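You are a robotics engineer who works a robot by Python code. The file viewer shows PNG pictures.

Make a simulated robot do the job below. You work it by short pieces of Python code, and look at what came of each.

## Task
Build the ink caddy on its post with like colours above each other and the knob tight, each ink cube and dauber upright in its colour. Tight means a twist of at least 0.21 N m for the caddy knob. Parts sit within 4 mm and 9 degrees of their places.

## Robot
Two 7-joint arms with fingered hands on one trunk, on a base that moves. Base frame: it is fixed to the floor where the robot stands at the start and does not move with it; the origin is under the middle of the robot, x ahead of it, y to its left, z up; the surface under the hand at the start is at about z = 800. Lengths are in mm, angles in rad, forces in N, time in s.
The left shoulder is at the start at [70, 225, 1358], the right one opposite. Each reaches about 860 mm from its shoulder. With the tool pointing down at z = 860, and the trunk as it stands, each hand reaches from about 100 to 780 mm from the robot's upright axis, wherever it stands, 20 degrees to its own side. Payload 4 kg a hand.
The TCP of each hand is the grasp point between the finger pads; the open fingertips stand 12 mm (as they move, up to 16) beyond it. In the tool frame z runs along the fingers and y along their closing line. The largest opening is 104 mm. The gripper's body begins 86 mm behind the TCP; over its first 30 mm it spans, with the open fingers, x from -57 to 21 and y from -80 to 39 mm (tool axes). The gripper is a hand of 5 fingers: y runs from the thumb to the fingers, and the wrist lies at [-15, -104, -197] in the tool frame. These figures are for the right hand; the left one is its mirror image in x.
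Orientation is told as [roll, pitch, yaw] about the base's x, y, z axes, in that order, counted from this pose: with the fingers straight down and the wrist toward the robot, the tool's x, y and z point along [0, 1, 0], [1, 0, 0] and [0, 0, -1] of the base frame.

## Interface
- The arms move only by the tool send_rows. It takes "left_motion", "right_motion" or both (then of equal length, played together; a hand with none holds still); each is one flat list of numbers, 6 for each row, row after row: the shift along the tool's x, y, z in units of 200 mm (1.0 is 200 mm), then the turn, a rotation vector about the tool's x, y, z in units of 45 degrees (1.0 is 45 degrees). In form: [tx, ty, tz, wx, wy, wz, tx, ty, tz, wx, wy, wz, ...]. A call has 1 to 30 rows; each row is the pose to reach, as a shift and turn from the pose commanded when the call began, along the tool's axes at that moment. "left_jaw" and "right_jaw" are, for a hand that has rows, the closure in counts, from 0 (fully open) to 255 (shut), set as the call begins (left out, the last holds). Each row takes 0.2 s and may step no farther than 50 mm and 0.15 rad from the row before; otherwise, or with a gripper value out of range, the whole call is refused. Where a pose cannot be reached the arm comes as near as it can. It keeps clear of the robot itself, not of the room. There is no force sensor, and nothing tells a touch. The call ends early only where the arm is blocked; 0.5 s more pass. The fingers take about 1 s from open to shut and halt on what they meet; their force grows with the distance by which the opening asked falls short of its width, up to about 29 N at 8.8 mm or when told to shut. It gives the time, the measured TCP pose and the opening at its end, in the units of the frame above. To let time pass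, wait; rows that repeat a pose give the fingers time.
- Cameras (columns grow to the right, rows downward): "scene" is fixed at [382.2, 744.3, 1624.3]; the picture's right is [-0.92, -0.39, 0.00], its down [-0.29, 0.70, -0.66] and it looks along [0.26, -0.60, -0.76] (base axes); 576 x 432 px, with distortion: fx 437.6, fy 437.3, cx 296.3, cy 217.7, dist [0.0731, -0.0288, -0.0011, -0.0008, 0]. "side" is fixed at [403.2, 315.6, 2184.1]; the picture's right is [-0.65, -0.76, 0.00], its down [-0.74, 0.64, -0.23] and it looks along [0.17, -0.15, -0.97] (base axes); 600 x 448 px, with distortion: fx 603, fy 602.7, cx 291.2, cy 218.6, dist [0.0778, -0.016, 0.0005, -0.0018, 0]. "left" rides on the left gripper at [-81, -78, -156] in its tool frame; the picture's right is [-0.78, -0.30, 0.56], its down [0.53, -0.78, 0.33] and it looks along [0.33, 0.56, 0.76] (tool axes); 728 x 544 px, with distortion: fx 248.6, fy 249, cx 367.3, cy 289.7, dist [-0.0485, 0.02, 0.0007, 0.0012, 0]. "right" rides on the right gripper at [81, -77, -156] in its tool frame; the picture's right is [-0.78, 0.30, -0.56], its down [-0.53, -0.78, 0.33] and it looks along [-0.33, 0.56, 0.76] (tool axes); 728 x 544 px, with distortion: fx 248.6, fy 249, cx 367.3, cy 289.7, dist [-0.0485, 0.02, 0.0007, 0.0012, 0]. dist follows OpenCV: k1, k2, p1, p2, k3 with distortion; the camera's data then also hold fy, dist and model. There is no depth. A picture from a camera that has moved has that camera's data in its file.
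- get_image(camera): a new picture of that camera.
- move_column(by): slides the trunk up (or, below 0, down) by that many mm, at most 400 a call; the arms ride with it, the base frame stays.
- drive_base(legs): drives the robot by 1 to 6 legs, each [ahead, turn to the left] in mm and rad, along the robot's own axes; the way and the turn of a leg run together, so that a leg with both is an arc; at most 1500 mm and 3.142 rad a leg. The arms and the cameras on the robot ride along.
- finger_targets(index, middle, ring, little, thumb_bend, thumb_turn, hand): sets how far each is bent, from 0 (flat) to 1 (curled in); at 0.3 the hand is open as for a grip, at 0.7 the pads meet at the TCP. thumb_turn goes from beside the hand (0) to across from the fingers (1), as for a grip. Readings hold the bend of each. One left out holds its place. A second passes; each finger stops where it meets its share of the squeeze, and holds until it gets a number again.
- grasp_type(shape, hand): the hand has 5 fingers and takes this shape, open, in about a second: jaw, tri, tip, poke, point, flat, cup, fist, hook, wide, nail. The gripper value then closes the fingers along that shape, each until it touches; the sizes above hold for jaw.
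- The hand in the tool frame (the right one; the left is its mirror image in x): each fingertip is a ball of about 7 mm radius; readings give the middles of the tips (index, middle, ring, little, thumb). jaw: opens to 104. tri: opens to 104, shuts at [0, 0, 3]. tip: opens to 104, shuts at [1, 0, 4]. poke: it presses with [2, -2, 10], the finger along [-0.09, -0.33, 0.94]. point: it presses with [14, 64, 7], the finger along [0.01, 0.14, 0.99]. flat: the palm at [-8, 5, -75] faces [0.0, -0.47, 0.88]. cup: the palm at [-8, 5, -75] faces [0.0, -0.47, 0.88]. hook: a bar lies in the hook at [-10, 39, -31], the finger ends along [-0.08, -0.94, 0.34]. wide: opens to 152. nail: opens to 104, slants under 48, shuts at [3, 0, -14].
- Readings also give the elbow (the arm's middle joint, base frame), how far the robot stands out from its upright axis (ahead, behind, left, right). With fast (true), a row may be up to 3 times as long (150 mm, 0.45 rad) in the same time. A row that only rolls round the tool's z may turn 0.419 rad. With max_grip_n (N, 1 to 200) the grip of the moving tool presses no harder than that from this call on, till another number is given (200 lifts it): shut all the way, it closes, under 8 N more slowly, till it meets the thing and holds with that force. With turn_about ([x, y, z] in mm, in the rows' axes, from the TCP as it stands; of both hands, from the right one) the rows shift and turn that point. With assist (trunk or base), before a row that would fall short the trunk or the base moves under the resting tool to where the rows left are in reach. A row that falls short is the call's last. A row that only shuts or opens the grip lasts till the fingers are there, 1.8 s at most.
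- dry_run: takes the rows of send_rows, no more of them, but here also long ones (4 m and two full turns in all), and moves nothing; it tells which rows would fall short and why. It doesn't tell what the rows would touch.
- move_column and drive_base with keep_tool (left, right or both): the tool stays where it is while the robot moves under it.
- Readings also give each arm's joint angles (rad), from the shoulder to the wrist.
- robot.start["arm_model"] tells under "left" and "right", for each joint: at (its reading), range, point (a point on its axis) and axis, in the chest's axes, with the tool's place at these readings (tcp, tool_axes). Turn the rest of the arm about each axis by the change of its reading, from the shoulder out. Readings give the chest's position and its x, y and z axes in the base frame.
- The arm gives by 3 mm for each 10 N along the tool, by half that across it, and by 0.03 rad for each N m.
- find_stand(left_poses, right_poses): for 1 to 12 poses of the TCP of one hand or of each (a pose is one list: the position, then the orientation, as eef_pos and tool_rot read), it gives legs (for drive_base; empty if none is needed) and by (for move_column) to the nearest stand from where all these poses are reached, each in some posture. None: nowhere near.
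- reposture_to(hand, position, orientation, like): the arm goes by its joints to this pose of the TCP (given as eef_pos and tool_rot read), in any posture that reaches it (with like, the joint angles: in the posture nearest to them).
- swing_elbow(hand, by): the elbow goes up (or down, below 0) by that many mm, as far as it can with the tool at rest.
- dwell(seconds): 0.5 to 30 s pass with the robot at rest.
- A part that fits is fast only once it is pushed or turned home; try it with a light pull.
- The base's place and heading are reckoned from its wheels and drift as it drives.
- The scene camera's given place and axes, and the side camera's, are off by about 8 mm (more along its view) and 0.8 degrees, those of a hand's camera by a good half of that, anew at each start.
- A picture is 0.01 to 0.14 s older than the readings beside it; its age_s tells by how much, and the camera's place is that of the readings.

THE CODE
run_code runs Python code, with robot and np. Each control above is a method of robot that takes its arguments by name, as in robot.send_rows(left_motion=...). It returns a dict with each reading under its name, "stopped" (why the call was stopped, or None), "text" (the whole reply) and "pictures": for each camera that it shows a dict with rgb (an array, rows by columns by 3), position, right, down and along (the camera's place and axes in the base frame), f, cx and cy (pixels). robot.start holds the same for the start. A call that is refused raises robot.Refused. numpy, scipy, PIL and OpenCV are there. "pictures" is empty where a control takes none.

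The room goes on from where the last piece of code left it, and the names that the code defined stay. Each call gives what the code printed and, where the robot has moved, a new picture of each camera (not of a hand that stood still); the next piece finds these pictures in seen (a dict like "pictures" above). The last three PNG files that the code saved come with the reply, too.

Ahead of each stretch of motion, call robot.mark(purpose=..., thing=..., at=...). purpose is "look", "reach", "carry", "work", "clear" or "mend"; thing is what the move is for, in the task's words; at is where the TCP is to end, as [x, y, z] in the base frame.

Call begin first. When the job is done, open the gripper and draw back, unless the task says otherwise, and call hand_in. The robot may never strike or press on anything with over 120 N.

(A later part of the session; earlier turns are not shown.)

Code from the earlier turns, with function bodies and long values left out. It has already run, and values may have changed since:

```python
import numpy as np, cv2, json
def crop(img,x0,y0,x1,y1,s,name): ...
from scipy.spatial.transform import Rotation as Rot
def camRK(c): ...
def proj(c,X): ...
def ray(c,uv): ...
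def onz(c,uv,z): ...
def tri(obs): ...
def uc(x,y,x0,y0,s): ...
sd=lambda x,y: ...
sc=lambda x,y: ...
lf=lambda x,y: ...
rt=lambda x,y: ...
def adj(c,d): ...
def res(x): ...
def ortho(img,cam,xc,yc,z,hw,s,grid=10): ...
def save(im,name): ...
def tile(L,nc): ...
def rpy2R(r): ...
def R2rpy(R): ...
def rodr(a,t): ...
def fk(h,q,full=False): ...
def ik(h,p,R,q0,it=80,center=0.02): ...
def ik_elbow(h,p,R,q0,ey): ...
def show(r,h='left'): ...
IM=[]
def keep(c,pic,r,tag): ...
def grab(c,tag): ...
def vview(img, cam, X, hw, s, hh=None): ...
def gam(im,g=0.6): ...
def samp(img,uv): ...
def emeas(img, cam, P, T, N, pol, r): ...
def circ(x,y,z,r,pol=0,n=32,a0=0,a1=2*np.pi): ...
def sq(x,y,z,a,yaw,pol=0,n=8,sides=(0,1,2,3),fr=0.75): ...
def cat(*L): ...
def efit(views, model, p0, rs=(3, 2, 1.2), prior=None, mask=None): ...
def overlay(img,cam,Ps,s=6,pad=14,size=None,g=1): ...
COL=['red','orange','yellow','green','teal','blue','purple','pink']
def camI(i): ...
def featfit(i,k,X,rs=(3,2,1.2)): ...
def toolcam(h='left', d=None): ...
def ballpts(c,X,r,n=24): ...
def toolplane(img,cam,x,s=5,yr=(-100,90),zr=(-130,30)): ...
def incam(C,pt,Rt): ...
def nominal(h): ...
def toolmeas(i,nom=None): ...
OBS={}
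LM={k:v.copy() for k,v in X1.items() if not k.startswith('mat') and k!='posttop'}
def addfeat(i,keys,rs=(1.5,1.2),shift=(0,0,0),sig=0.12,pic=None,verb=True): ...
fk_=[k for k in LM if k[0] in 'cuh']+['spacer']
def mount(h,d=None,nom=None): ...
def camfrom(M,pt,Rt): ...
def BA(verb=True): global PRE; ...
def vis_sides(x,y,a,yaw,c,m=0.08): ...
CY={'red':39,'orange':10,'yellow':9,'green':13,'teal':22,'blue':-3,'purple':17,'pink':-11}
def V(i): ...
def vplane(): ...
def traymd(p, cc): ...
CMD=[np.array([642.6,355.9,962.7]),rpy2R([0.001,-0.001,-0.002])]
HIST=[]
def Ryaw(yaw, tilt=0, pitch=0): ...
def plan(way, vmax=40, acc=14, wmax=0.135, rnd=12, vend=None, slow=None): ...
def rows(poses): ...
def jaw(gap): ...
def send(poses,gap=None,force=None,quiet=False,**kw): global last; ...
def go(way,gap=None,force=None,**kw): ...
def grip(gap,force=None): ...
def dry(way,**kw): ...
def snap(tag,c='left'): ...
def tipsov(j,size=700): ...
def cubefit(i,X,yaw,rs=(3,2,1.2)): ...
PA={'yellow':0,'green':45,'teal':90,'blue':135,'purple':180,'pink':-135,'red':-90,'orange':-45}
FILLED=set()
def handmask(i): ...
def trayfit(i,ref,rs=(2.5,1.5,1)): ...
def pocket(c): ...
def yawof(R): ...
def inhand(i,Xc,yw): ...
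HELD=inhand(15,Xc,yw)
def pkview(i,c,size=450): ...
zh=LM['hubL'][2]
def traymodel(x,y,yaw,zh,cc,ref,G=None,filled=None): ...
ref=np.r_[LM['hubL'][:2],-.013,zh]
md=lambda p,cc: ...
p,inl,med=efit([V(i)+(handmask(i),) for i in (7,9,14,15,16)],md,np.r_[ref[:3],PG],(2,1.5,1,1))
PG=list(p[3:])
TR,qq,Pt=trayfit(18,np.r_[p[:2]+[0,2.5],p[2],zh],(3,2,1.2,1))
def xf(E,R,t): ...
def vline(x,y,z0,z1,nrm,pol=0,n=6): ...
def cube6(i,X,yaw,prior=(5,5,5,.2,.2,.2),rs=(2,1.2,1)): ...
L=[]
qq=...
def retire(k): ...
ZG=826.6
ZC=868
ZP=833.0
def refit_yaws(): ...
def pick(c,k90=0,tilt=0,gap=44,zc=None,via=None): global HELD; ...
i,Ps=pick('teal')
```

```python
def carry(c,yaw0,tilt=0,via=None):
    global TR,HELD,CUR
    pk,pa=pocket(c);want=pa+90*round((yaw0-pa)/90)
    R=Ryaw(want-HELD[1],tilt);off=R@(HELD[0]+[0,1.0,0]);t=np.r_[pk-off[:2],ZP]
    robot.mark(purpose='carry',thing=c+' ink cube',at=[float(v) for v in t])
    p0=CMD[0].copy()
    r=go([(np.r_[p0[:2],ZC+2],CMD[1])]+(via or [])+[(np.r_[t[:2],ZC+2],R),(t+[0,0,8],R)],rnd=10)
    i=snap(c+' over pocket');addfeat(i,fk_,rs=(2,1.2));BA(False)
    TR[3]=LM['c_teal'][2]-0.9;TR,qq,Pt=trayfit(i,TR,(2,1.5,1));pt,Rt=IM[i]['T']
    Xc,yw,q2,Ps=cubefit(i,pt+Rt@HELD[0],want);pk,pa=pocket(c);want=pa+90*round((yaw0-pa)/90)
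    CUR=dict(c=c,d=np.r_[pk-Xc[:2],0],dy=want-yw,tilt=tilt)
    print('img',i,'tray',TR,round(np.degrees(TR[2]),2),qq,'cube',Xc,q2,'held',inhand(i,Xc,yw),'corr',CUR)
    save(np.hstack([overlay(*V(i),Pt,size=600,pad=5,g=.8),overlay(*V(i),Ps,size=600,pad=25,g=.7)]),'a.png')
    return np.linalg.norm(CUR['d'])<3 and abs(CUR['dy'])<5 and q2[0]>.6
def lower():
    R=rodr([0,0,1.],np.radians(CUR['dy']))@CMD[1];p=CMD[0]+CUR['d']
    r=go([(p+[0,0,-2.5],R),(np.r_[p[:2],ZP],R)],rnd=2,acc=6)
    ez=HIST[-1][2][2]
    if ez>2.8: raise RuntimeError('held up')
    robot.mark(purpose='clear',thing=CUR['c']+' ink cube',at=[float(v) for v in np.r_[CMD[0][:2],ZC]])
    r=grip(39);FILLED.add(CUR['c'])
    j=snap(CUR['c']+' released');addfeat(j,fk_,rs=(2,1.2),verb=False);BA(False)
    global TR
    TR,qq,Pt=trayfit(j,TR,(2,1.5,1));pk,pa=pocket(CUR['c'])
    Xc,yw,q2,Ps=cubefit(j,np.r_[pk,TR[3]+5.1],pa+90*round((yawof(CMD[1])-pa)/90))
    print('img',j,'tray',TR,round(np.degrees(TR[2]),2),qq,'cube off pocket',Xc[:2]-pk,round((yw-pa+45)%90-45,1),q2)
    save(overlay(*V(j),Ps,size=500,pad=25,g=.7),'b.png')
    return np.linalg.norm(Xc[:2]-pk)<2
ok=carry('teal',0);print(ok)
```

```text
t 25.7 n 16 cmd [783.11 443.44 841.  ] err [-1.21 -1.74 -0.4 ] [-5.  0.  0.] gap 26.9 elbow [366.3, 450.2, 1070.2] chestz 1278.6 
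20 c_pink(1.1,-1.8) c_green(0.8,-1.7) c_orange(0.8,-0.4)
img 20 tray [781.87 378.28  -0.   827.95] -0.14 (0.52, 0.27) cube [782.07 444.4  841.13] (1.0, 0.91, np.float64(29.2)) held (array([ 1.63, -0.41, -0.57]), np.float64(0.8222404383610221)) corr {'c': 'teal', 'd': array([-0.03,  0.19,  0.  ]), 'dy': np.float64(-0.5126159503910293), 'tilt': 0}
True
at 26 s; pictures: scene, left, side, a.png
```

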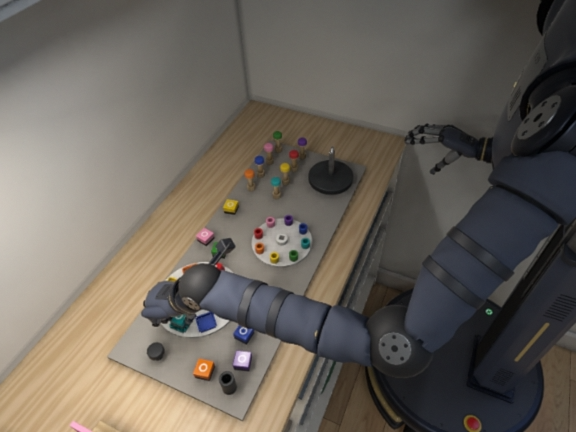

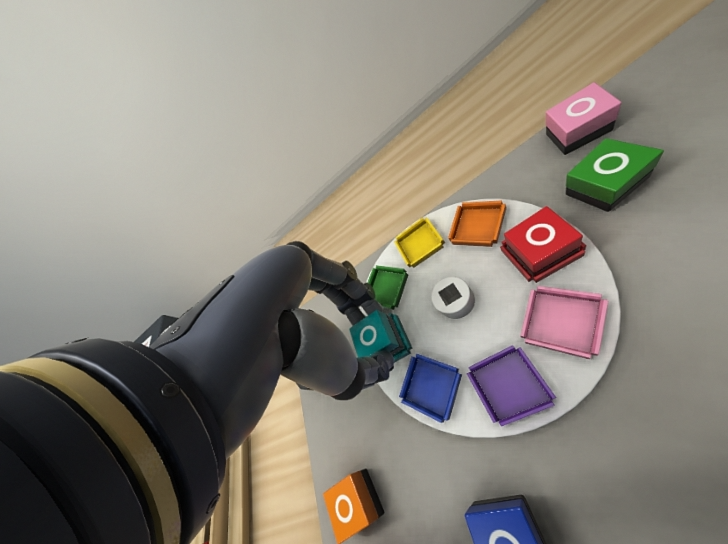

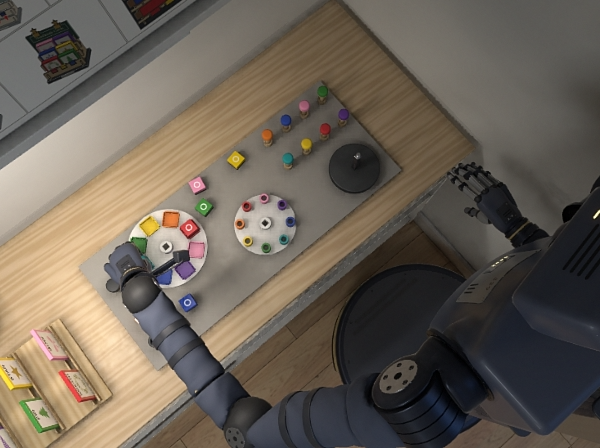

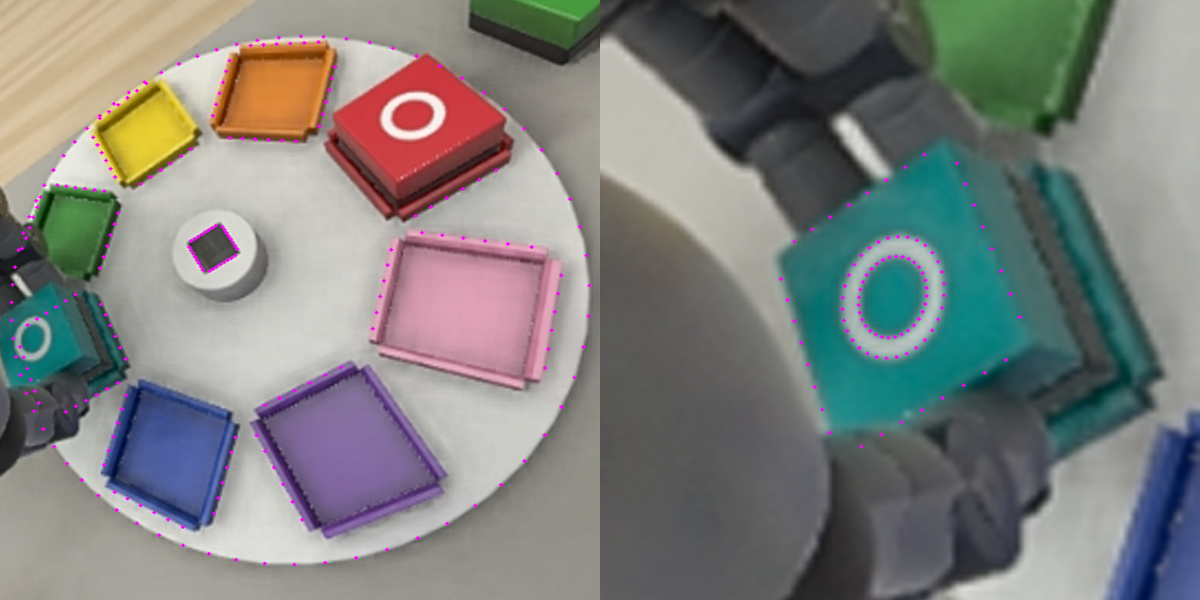

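```python
ok=lower();print(ok)
if ok:
    refit_yaws();i,Ps=pick('blue');ok=carry('blue',-45);print(ok)
```

```text
t 26.8 n 3 cmd [783.07 443.63 833.  ] err [ 0.13 -0.63  0.8 ] [-2.  1.  1.] gap 26.9 elbow [373.1, 447.0, 1068.8] chestz 1278.6 
t 28.3 n 1 cmd [783.07 443.63 833.  ] err [ 0.13 -0.73  0.8 ] [-2.  1.  2.] gap 39.0 elbow [373.1, 447.0, 1068.8] chestz 1278.6 
img 21 tray [781.86 378.06   0.   827.95] 0.04 (0.54, 0.28) cube off pocket [0.25 0.13] 0.5 (1.0, 0.91, np.float64(29.6))
True
t 30.6 n 9 cmd [651.81 419.18 826.6 ] err [-0.51  0.02  0.  ] [ 3.  1. -4.] gap 44.3 elbow [251.6, 498.8, 1093.1] chestz 1278.6 
t 31.9 n 1 cmd [651.81 419.18 826.6 ] err [-0.51  0.02  0.2 ] [ 3.  1. -4.] gap 27.7 elbow [248.8, 496.8, 1092.6] chestz 1278.6 
[[-7.6, 20.0, 3.9], [8.0, 20.5, 4.0]] [-0.7, -20.4, 2.0]
22 c_pink(1.1,0.4) c_green(1.1,0.4) hubS(0.9,0.4) u_red(1.1,0.1) u_yellow(1.0,0.3) u_orange(1.1,0.2)
img 22 cube [650.38 419.79 828.82] was [651.26 419.25 828.83] yaw -3.4 (1.0, 0.94, np.float64(29.2)) held (array([ 0.92, -0.73, -1.88]), np.float64(1.4848141156352033))
t 34.4 n 10 cmd [734.09 424.47 841.  ] err [-0.19  0.73 -0.8 ] [ 2.  1. -1.] gap 24.7 elbow [368.3, 466.2, 1090.1] chestz 1278.6 
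23 c_pink(-1.5,3.4) c_green(-0.8,3.2) c_orange(0.8,2.3)
img 23 tray [782.79 378.72   0.   826.67] 0.11 (0.38, 0.19) cube [734.37 424.41 842.82] (1.0, 0.81, np.float64(29.1)) held (array([ 0.45,  0.17, -1.88]), np.float64(2.8717412561901554)) corr {'c': 'blue', 'd': array([1.45, 1.11, 0.  ]), 'dy': np.float64(-1.319217037038399), 'tilt': 0}
True
at 34 s; pictures: scene, left, side, b.png, a.png
```

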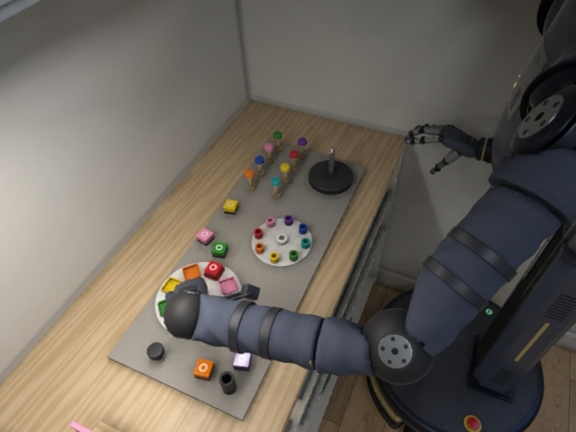

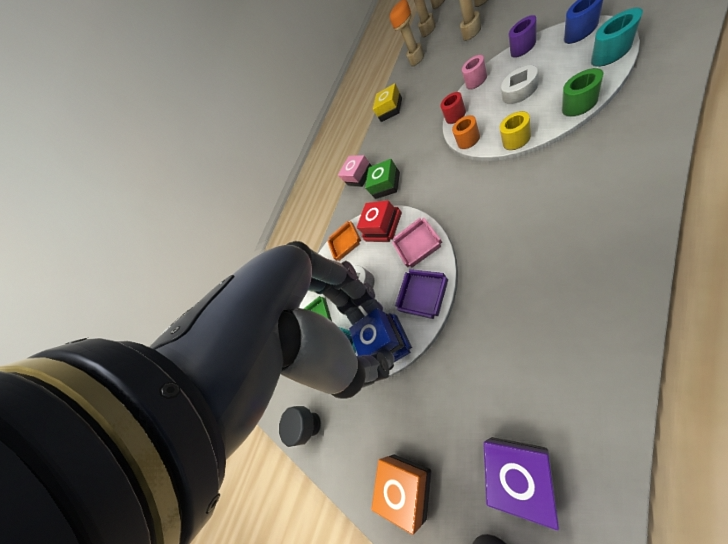

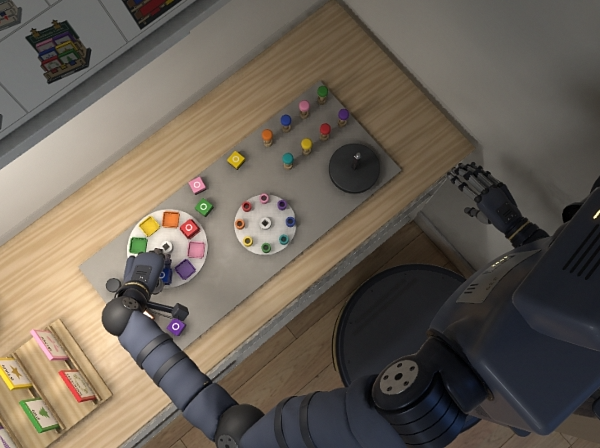

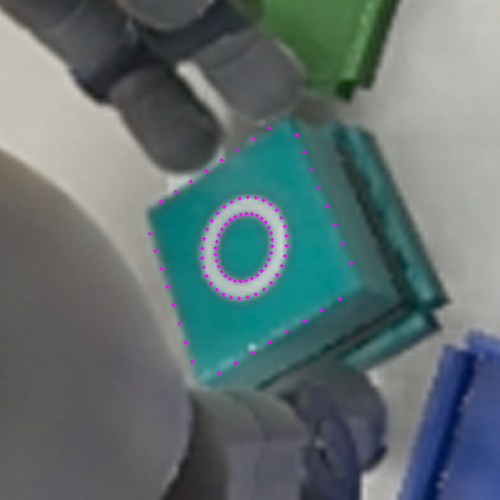

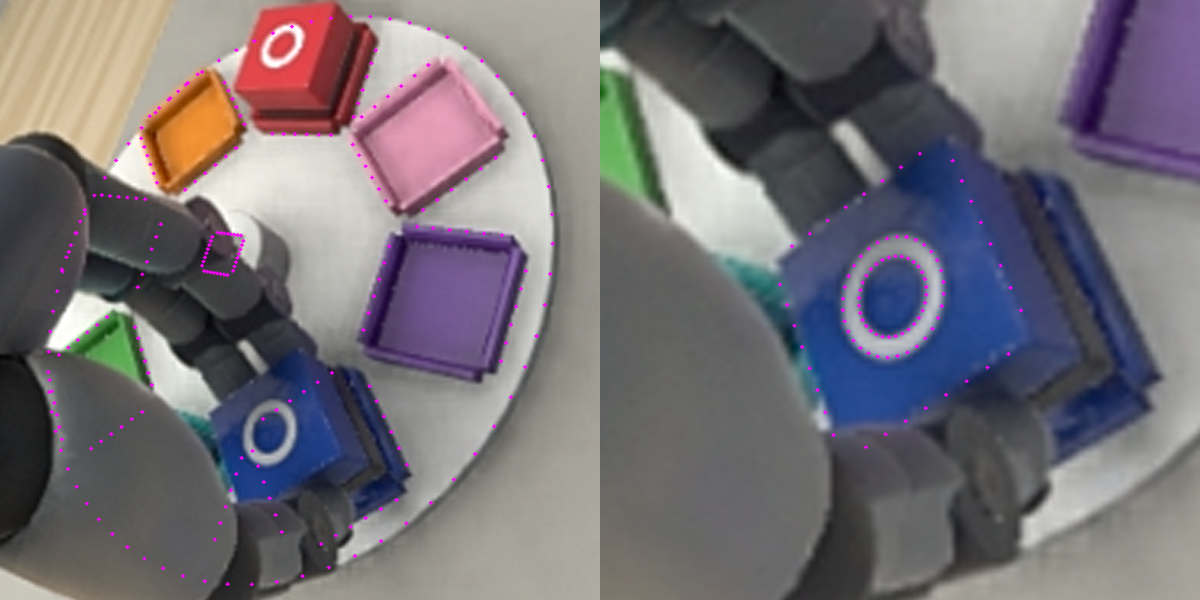

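```python
GI=22
def held_now(gi):
    pt,Rt=IM[gi]['T'];Xc,yw,qq,Ps=cubefit(gi,np.r_[pt[:2],LM['c_teal'][2]],yawof(Rt));return inhand(gi,Xc,yw)
def lineup(i,c,tilt=0):
    global TR,CUR,HELD
    addfeat(i,fk_,rs=(1.5,1.2),verb=False);BA(False);HELD=held_now(GI)
    TR[3]=LM['c_teal'][2]-0.9;TR,qq,Pt=trayfit(i,TR,(2,1.5,1));pt,Rt=IM[i]['T']
    pk,pa=pocket(c);want=pa+90*round((yawof(Rt)-pa)/90)
    Xc,yw,q2,Ps=cubefit(i,pt+Rt@HELD[0],want)
    CUR=dict(c=c,d=np.r_[pk-Xc[:2],0],dy=want-yw,tilt=tilt)
    print('img',i,'tray',TR,round(np.degrees(TR[2]),2),qq,'cube',Xc,q2,'held',inhand(i,Xc,yw),'corr',CUR)
    save(np.hstack([overlay(*V(i),Pt,size=500,pad=5,g=.8),overlay(*V(i),Ps,size=500,pad=25,g=.7)]),'a.png')
    return np.linalg.norm(CUR['d'])<3 and abs(CUR['dy'])<5 and q2[0]>.6
def carry(c,yaw0,tilt=0,via=None):
    global GI
    GI=len(IM)-1
    pk,pa=pocket(c);want=pa+90*round((yaw0-pa)/90)
    R=Ryaw(want-HELD[1]-1,tilt);off=R@np.r_[HELD[0][0],-0.2,HELD[0][2]];t=np.r_[pk-off[:2],ZP]
    robot.mark(purpose='carry',thing=c+' ink cube',at=[float(v) for v in t])
    p0=CMD[0].copy()
    r=go([(np.r_[p0[:2],ZC+2],CMD[1])]+(via or [])+[(np.r_[t[:2],ZC+2],R),(t+[0,0,8],R)],rnd=10)
    i=snap(c+' over pocket');addfeat(i,fk_,rs=(2,1.2));BA(False)
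    return lineup(i,c,tilt)
ok=lineup(23,'blue');BA();print(LM['c_teal'],LM['spacer'],LM['c_purple'])
if ok: ok=lower()
print(ok)
```

```text
img 23 tray [782.6  378.75   0.   826.84] 0.07 (0.38, 0.2) cube [734.91 424.5  841.94] (1.0, 0.81, np.float64(29.3)) held (array([ 0.88,  0.61, -1.02]), np.float64(2.869054858143933)) corr {'c': 'blue', 'd': array([0.75, 1.08, 0.  ]), 'dy': np.float64(-1.3150827736652246), 'tilt': 0}
chi2 117 dof 314 pre [-0.72 -1.   -0.96] left mount [ -78.59  -78.8  -155.27] [-1.12  3.76  0.32 -6.03 -3.5  -4.39] sd [0.42 0.44 0.92 1.08 0.9  1.22]
pose devs {18: [0.4, -0.1, 0.0, -0.4, -0.2, 0.1], 19: [-0.0, -0.1, -0.4, -1.0, -0.0, 0.5], 20: [0.1, 1.2, -0.3, 0.8, 0.5, 0.2], 21: [-0.4, 0.1, 0.3, -0.2, -0.1, -0.0], 22: [-0.5, -0.2, -0.4, 0.5, -0.1, 0.1], 23: [-0.6, -1.1, 0.5, -2.6, -1.4, 0.9]}
[632.32  43.9  827.74] [629.59 521.45 850.08] [627.75 471.71 827.78]
t 35.2 n 3 cmd [734.84 425.54 833.  ] err [-0.04 -0.24 -0.3 ] [3. 1. 1.] gap 24.7 elbow [374.7, 460.8, 1086.1] chestz 1278.6 
t 36.7 n 1 cmd [734.84 425.54 833.  ] err [-0.14 -0.24 -0.1 ] [ 4. -0.  1.] gap 38.7 elbow [374.7, 460.8, 1086.1] chestz 1278.6 
img 24 tray [782.3  378.85   0.   826.84] 0.14 (0.36, 0.18) cube off pocket [ 1.24 -0.07] -0.6 (1.0, 0.88, np.float64(29.6))
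True
at 37 s; pictures: scene, left, side, a.png, b.png
```

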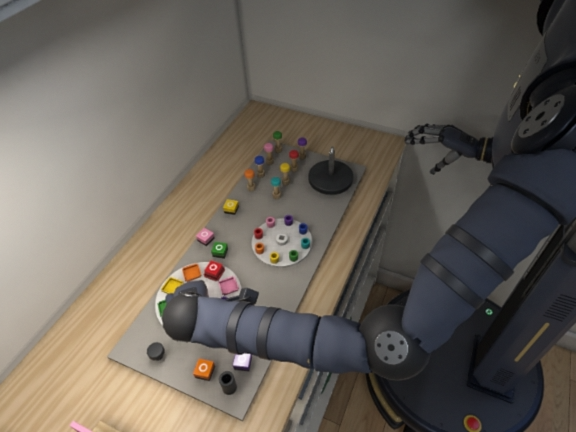

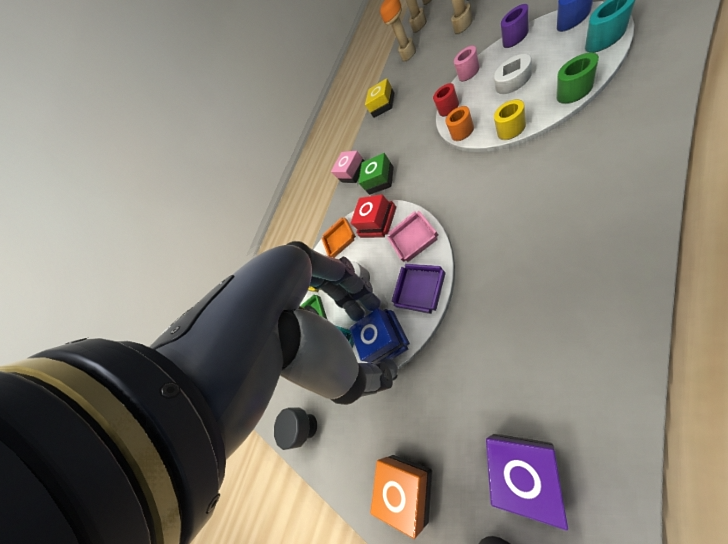

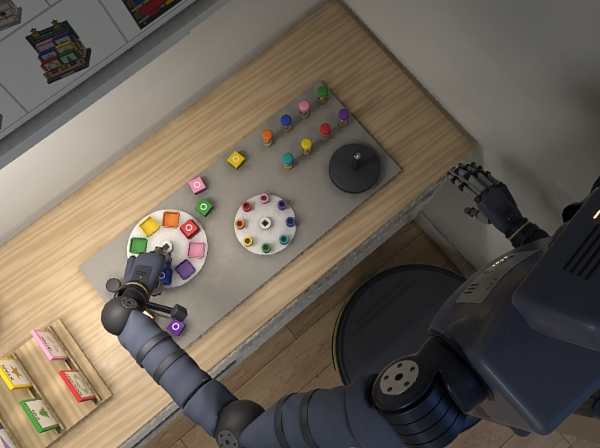

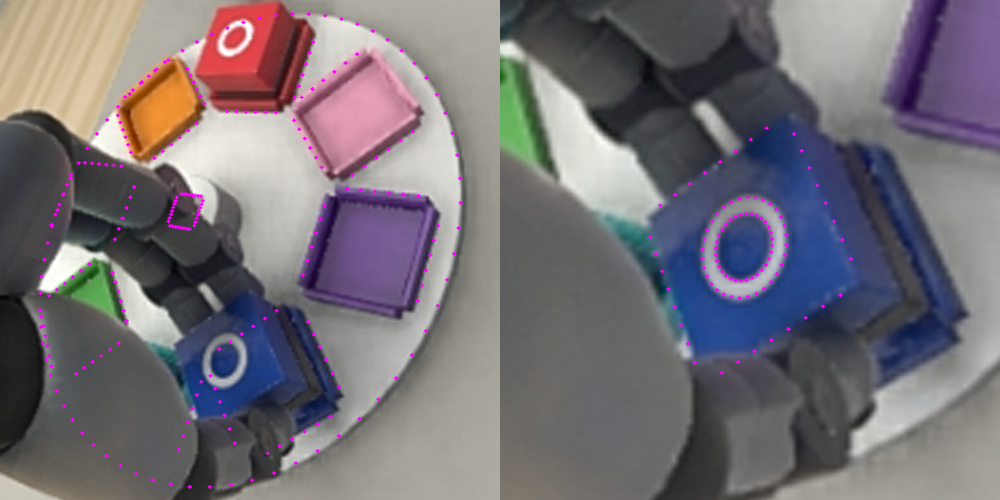

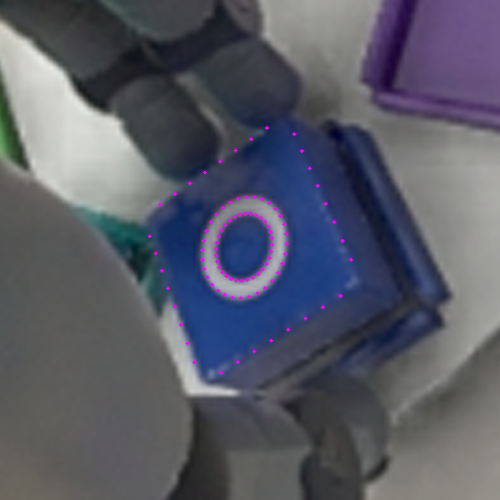

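```python
refit_yaws();i,Ps=pick('purple',tilt=6,zc=876);ok=carry('purple',0,tilt=6);print(ok)
```

```text
t 40.0 n 14 cmd [628.34 471.84 826.6 ] err [-0.64 -0.24 -1.1 ] [-0.  2. -2.] gap 43.0 elbow [233.5, 500.0, 1096.4] chestz 1277.8 
t 41.3 n 1 cmd [628.34 471.84 826.6 ] err [-0.84 -0.24 -1.2 ] [-0.  2. -2.] gap 25.5 elbow [233.5, 500.0, 1096.4] chestz 1277.8 
[[-9.2, 19.9, 4.6], [8.6, 18.7, 3.9]] [0.6, -21.2, 3.1]
25 
img 25 cube [627.29 471.72 827.87] was [627.67 471.64 827.83] yaw 16.6 (1.0, 0.91, np.float64(28.9)) held (array([-0.06, -0.72, -2.37]), np.float64(0.008977338407628821))
t 43.3 n 8 cmd [716.21 378.98 841.  ] err [-0.01  0.42  0.1 ] [ 1.  1. -4.] gap 24.6 elbow [315.8, 465.0, 1061.7] chestz 1277.8 
26 c_pink(-1.4,0.2) c_green(-1.2,0.2) c_orange(-0.6,-0.3) u_red(-1.4,0.4) u_yellow(-1.2,0.5) u_orange(-1.2,0.4) spacer(-0.3,-0.1)
img 26 tray [782.31 378.67   0.   826.85] 0.24 (0.43, 0.18) cube [716.98 379.27 843.32] (1.0, 0.81, np.float64(29.1)) held (array([ 0.36,  0.29, -2.2 ]), np.float64(2.6396741504781396)) corr {'c': 'purple', 'd': array([-0.97, -0.88,  0.  ]), 'dy': np.float64(-1.4554489002150746), 'tilt': 6}
True
at 43 s; pictures: scene, left, side, a.png
```

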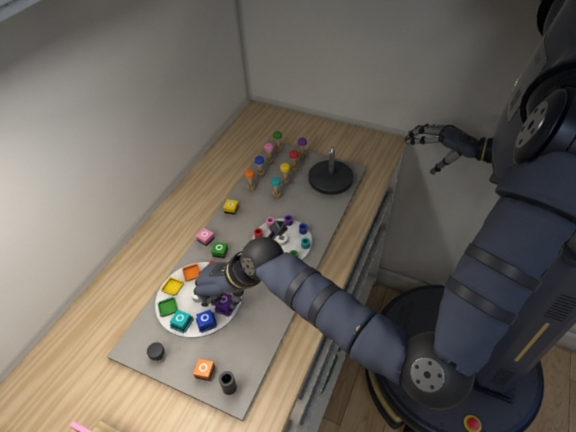

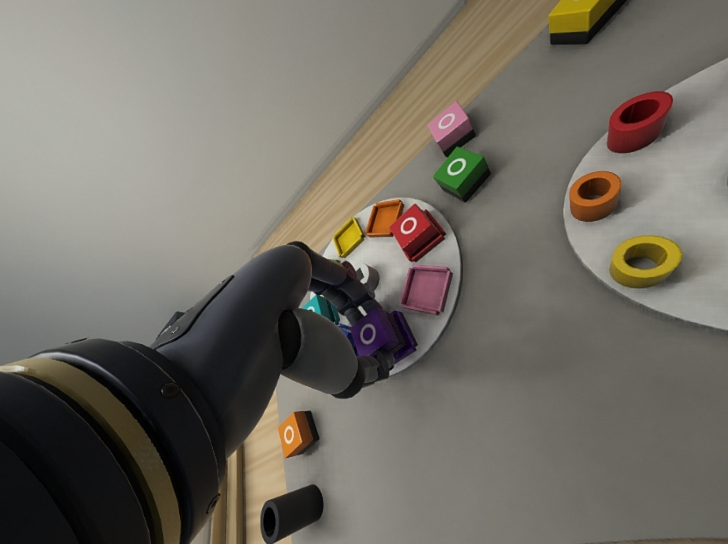

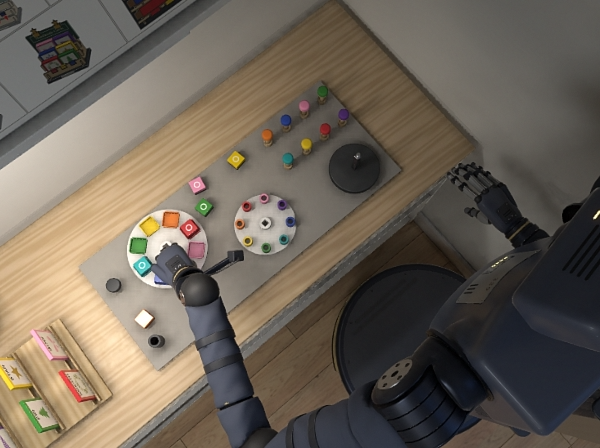

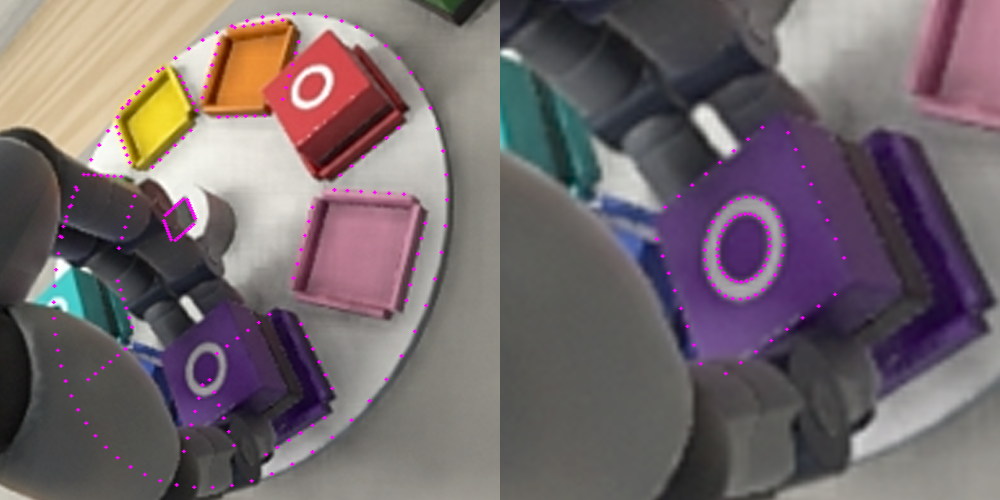

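```python
ZP=833.6;ok=lower();ZP=833.0;print(ok)
save(np.hstack([toolplane(IM[j]['pic']['rgb'],mount('left'),0,4.5,(-80,70),(-110,25)) for j in (20,21)]),'c.png')
print(IM[21]['r']['left_fingertips'])
```

```text
t 44.2 n 3 cmd [715.24 378.1  833.6 ] err [ 0.16  0.2  -0.9 ] [ 2. -0. -4.] gap 24.6 elbow [315.7, 462.5, 1061.7] chestz 1277.8 
t 45.7 n 1 cmd [715.24 378.1  833.6 ] err [ 0.26 -0.1  -0.5 ] [ 2. -0. -4.] gap 38.8 elbow [313.2, 465.9, 1062.3] chestz 1277.8 
img 27 tray [781.95 378.15   0.01 826.85] 0.39 (0.42, 0.19) cube off pocket [1.34 0.36] -0.5 (1.0, 0.81, np.float64(29.7))
True
[[-9.5, 26.5, 4.0], [8.4, 25.8, 4.2], [24.7, -6.1, -57.6], [37.0, -8.2, -63.0], [0.4, -27.2, 2.8]]
at 46 s; pictures: scene, left, side, b.png, c.png
```

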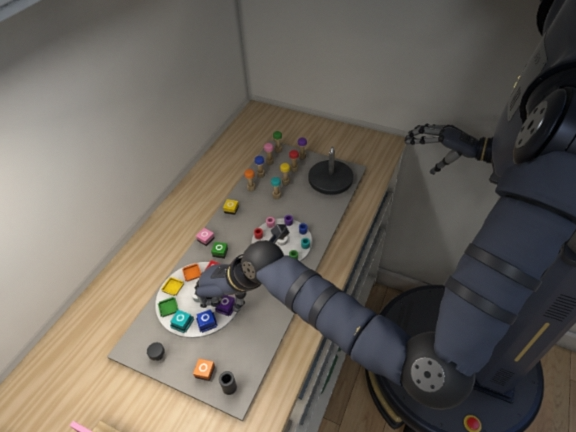

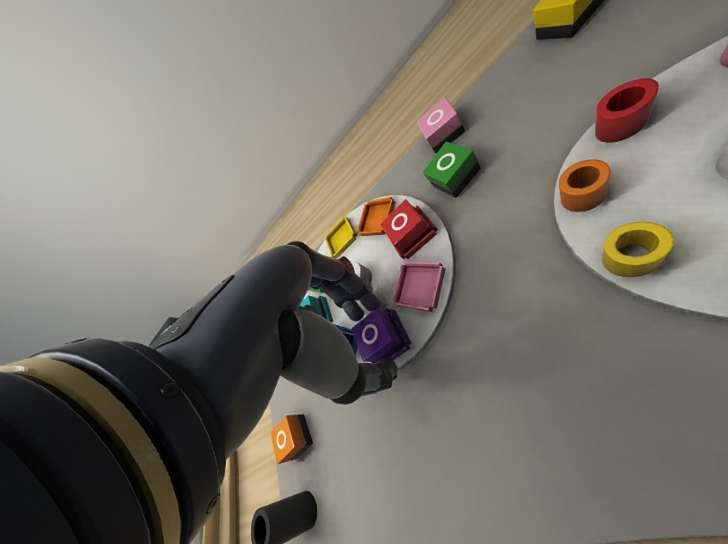

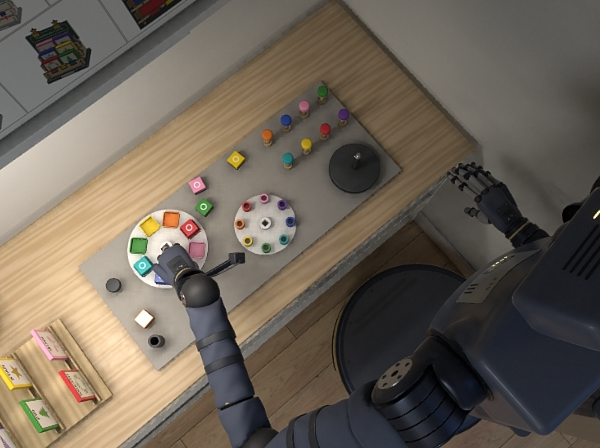

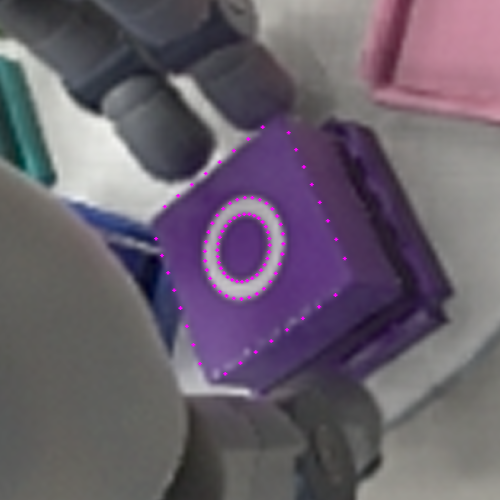

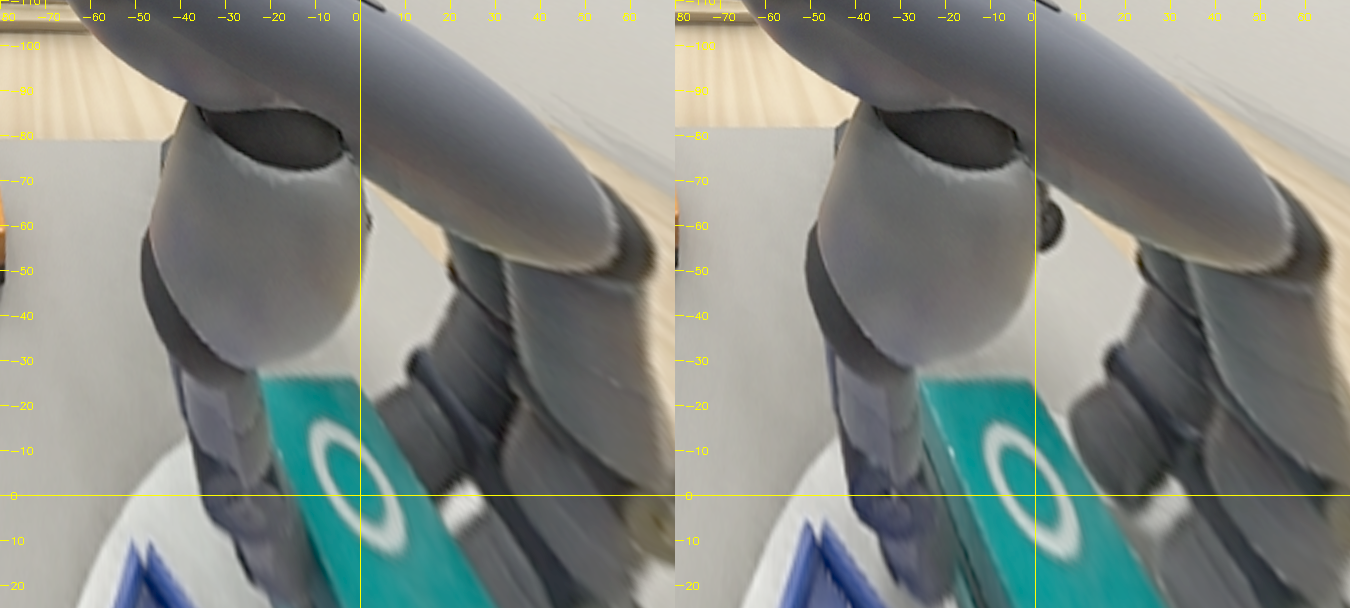

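```python
refit_yaws();i,Ps=pick('orange',gap=40,zc=874);ok=carry('orange',-45);print(ok)
```

```text
t 48.0 n 9 cmd [687.91 514.18 826.6 ] err [1.59 0.32 0.1 ] [-1.  2. -6.] gap 39.8 elbow [280.7, 499.7, 1100.4] chestz 1277.8 
t 49.1 n 1 cmd [687.91 514.18 826.6 ] err [1.29 0.52 0.1 ] [-1. -0. -6.] gap 24.8 elbow [280.7, 499.7, 1100.4] chestz 1277.8 
[[-9.3, 20.8, 4.1], [8.9, 18.9, 4.4]] [-0.9, -21.3, 2.8]
28 spacer(0.1,0.6)
img 28 cube [688.51 513.82 827.87] was [687.22 514.11 827.91] yaw 11.6 (1.0, 1.0, np.float64(29.7)) held (array([-0.35, -0.42, -1.67]), np.float64(1.421524690273312))
t 52.0 n 12 cmd [829.54 331.68 841.  ] err [ 0.36 -1.38  0.2 ] [-4.  3. -4.] gap 24.8 elbow [466.8, 387.0, 1094.1] chestz 1277.8 
29 c_yellow(0.2,-1.0) c_pink(0.1,-0.8) c_green(0.1,-0.7) hubS(-0.0,-0.6) u_red(0.0,-0.7) u_pink(0.0,-0.8) u_purple(0.0,-0.7) u_orange(-0.0,-0.5)
img 29 tray [781.83 378.15   0.   827.21] 0.06 (0.42, 0.23) cube [830.18 331.32 842.2 ] (1.0, 0.91, np.float64(29.3)) held (array([-0.13,  0.39, -1.88]), np.float64(1.8749435904135936)) corr {'c': 'orange', 'd': array([-1.42, -0.01,  0.  ]), 'dy': np.float64(0.3690950024757669), 'tilt': 0}
True
at 52 s; pictures: scene, left, side, a.png
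```

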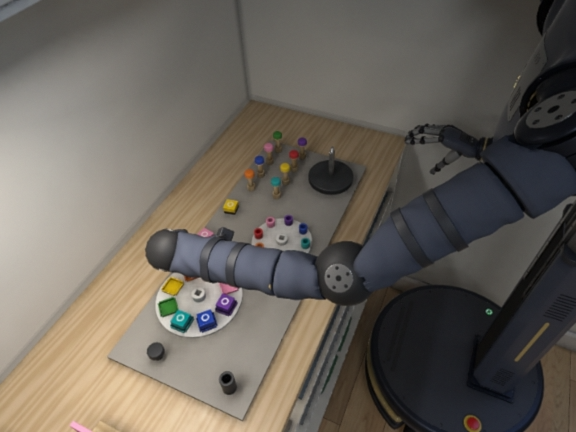

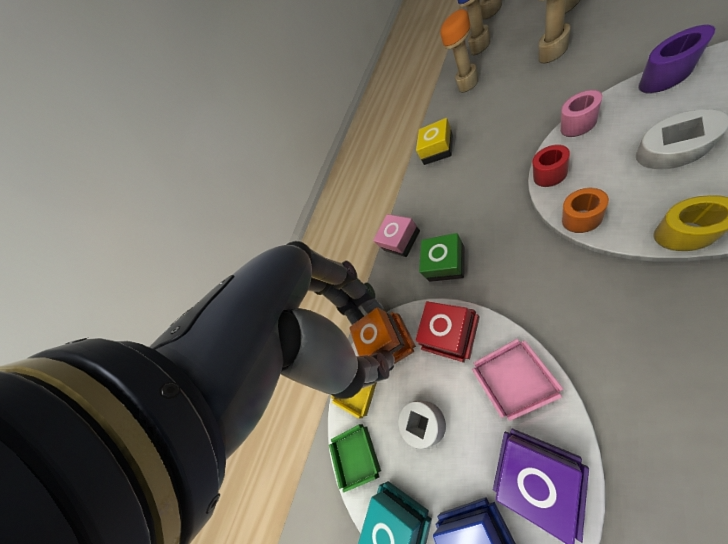

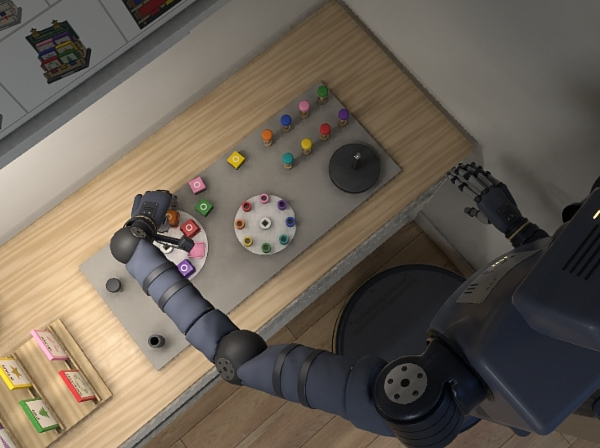

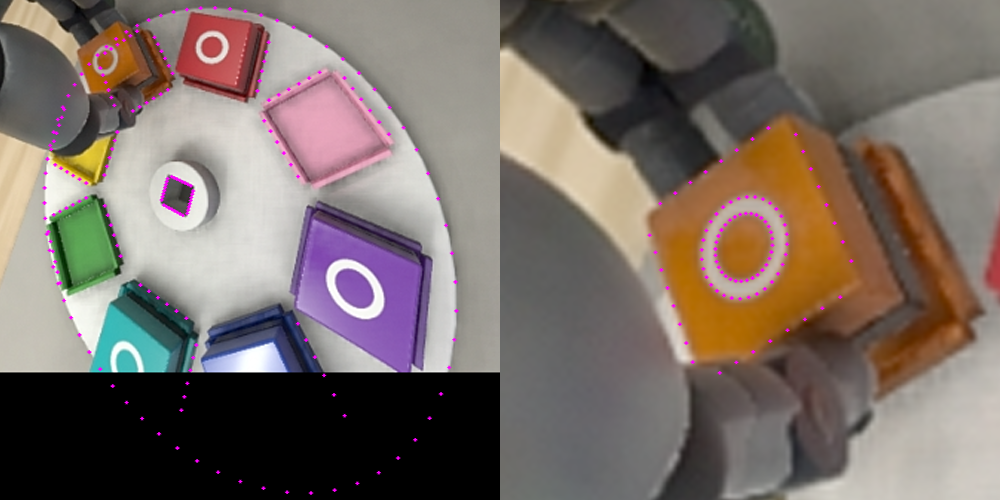

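```python
ok=lower();print(ok)
if ok:
    refit_yaws();i,Ps=pick('yellow');ok=carry('yellow',0);print(ok)
```

```text
t 52.9 n 3 cmd [828.12 331.68 833.  ] err [ 0.78 -0.28 -0.3 ] [-0.  0. -1.] gap 24.9 elbow [465.8, 383.5, 1088.6] chestz 1277.8 
t 54.4 n 1 cmd [828.12 331.68 833.  ] err [ 0.48 -0.38 -0.4 ] [-0.  0. -1.] gap 38.6 elbow [465.8, 383.5, 1088.6] chestz 1277.8 
img 30 tray [781.8  378.08   0.   827.21] 0.0 (0.4, 0.27) cube off pocket [ 0.47 -0.09] 0.4 (1.0, 0.91, np.float64(29.6))
True
t 57.3 n 13 cmd [841.54 126.2  826.6 ] err [-0.74 -0.5   1.  ] [ 0.  4. -2.] gap 43.3 elbow [465.3, 269.4, 1033.5] chestz 1279.2 
t 58.8 n 1 cmd [841.54 126.2  826.6 ] err [-0.84 -0.    1.2 ] [ 0.  4. -2.] gap 25.9 elbow [465.5, 274.9, 1034.4] chestz 1279.2 
[[-8.4, 20.0, 4.0], [9.1, 19.8, 4.3]] [-0.2, -21.6, 3.1]
31 u_red(-1.0,1.1)
img 31 cube [842.26 126.79 828.17] was [840.68 126.13 828.27] yaw 10.7 (1.0, 0.84, np.float64(29.2)) held (array([ 1.12,  0.63, -0.57]), np.float64(0.7554273785602827))
t 61.5 n 11 cmd [848.27 376.96 841.  ] err [ 0.13 -1.66 -0.  ] [-5.  1.  2.] gap 26.0 elbow [436.6, 399.7, 1076.0] chestz 1278.9 
32 c_pink(0.5,-0.6) c_green(0.6,-0.7)
img 32 tray [781.65 377.5    0.   827.27] 0.23 (0.31, 0.23) cube [848.67 377.41 841.94] (1.0, 0.91, np.float64(29.2)) held (array([ 1.2 ,  0.1 , -0.63]), np.float64(1.1966008747125745)) corr {'c': 'yellow', 'd': array([-0.73,  0.36,  0.  ]), 'dy': np.float64(0.7231051824643382), 'tilt': 0}
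True
at 62 s; pictures: scene, left, side, b.png, a.png
```

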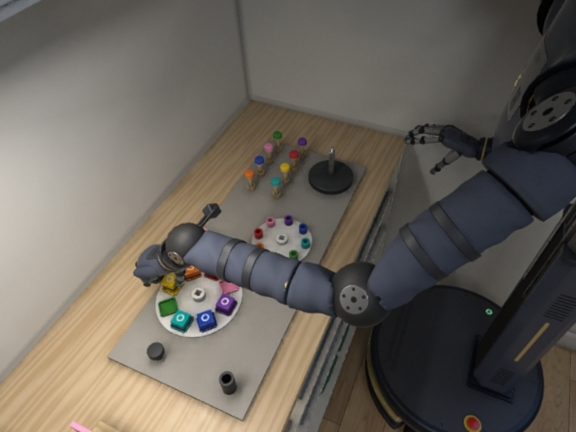

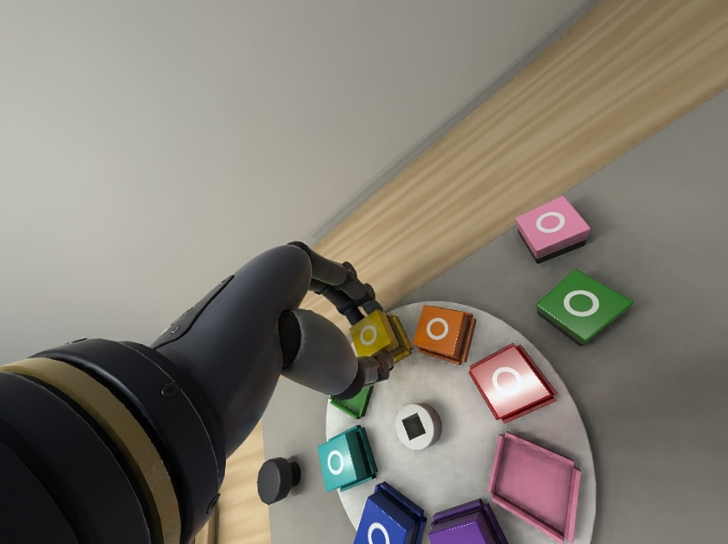

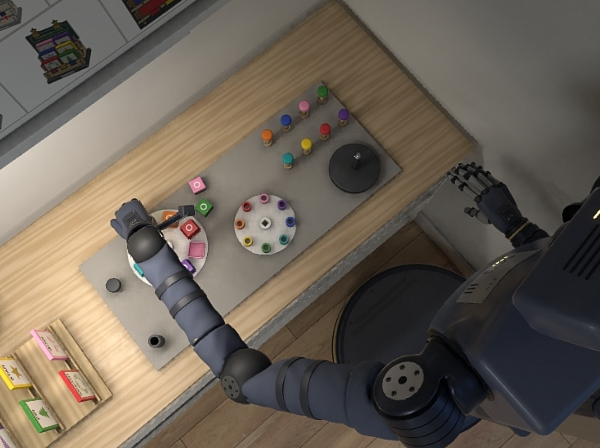

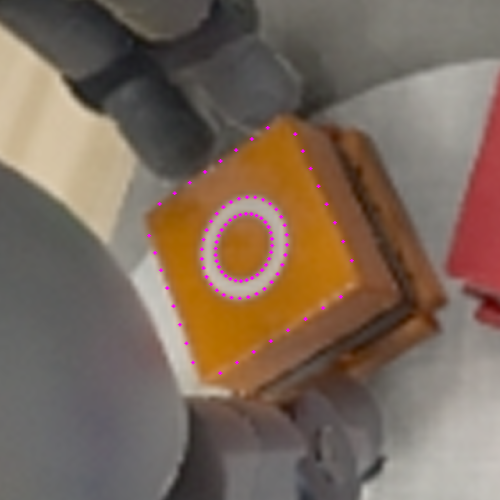

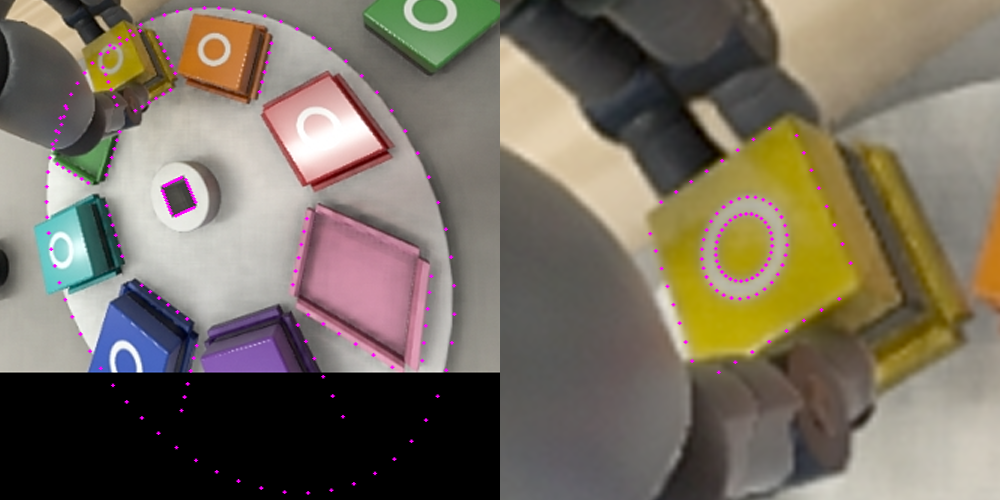

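```python
ok=lower();print(ok)
refit_yaws();X=LM['c_pink'];R=Ryaw(CY['pink']+90)
d=dry([(np.r_[CMD[0][:2],ZC],CMD[1]),(np.r_[X[:2],ZC],R),(np.r_[X[:2],ZG],R)])
if ok and 'every row is in reach' in d['text']:
    i,Ps=pick('pink',k90=1);ok=carry('pink',45);print(ok)
```

```text
t 62.5 n 3 cmd [847.54 377.33 833.  ] err [ 0.36 -1.63 -0.5 ] [-5.  3. -2.] gap 26.3 elbow [434.7, 396.5, 1071.1] chestz 1278.9 
t 64.0 n 1 cmd [847.54 377.33 833.  ] err [ 0.26 -1.43 -0.1 ] [-3.  3. -2.] gap 39.8 elbow [434.7, 396.5, 1071.1] chestz 1278.9 
img 33 tray [781.58 377.79   0.   827.27] 0.04 (0.38, 0.26) cube off pocket [0.41 0.46] -0.7 (1.0, 0.94, np.float64(29.6))
True
15 every row is in reach
left fingertips at the last pose, as now bent (base frame): [[865.0, 258.0, 822.0], [848.0, 262.0, 822.0], [825.0, 233.0, 883.0], [814.0, 234.0, 889.0], [844.0, 208.0, 823.0]]
t 67.5 n 16 cmd [851.33 234.99 826.6 ] err [-1.33 -1.69 -0.2 ] [-2.  0. -5.] gap 44.5 elbow [517.0, 206.1, 1096.0] chestz 1279.5 
t 68.8 n 1 cmd [851.33 234.99 826.6 ] err [ 0.27 -0.79  0.2 ] [-2. -2. -5.] gap 26.9 elbow [519.4, 210.0, 1096.7] chestz 1279.5 
[[-9.3, 19.8, 4.4], [9.0, 19.3, 3.9]] [-0.2, -21.9, 3.0]
34 u_red(0.1,0.0) u_yellow(0.2,0.2) u_orange(0.1,0.1) spacer(0.1,1.5)
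img 34 cube [850.76 232.56 828.26] was [851.29 234.36 828.11] yaw 78.4 (1.0, 0.81, np.float64(29.2)) held (array([ 0.67, -1.73, -1.37]), np.float64(1.0354411417686862))
t 71.3 n 9 cmd [735.33 330.52 841.  ] err [ 0.47  1.18 -0.5 ] [0. 6. 0.] gap 26.1 elbow [364.8, 391.5, 1020.0] chestz 1279.5 
35 c_green(0.1,0.9) u_yellow(0.0,0.9) u_orange(0.0,0.9)
img 35 tray [781.69 377.96   0.   827.2 ] 0.11 (0.48, 0.1) cube [734.86 329.85 841.42] (1.0, 0.88, np.float64(29.1)) held (array([ 0.83, -0.91, -1.19]), np.float64(2.6309691361095773)) corr {'c': 'pink', 'd': array([0.05, 1.13, 0.  ]), 'dy': np.float64(-0.5659746922932527), 'tilt': 0}
True
at 71 s; pictures: scene, left, side, b.png, a.png
```

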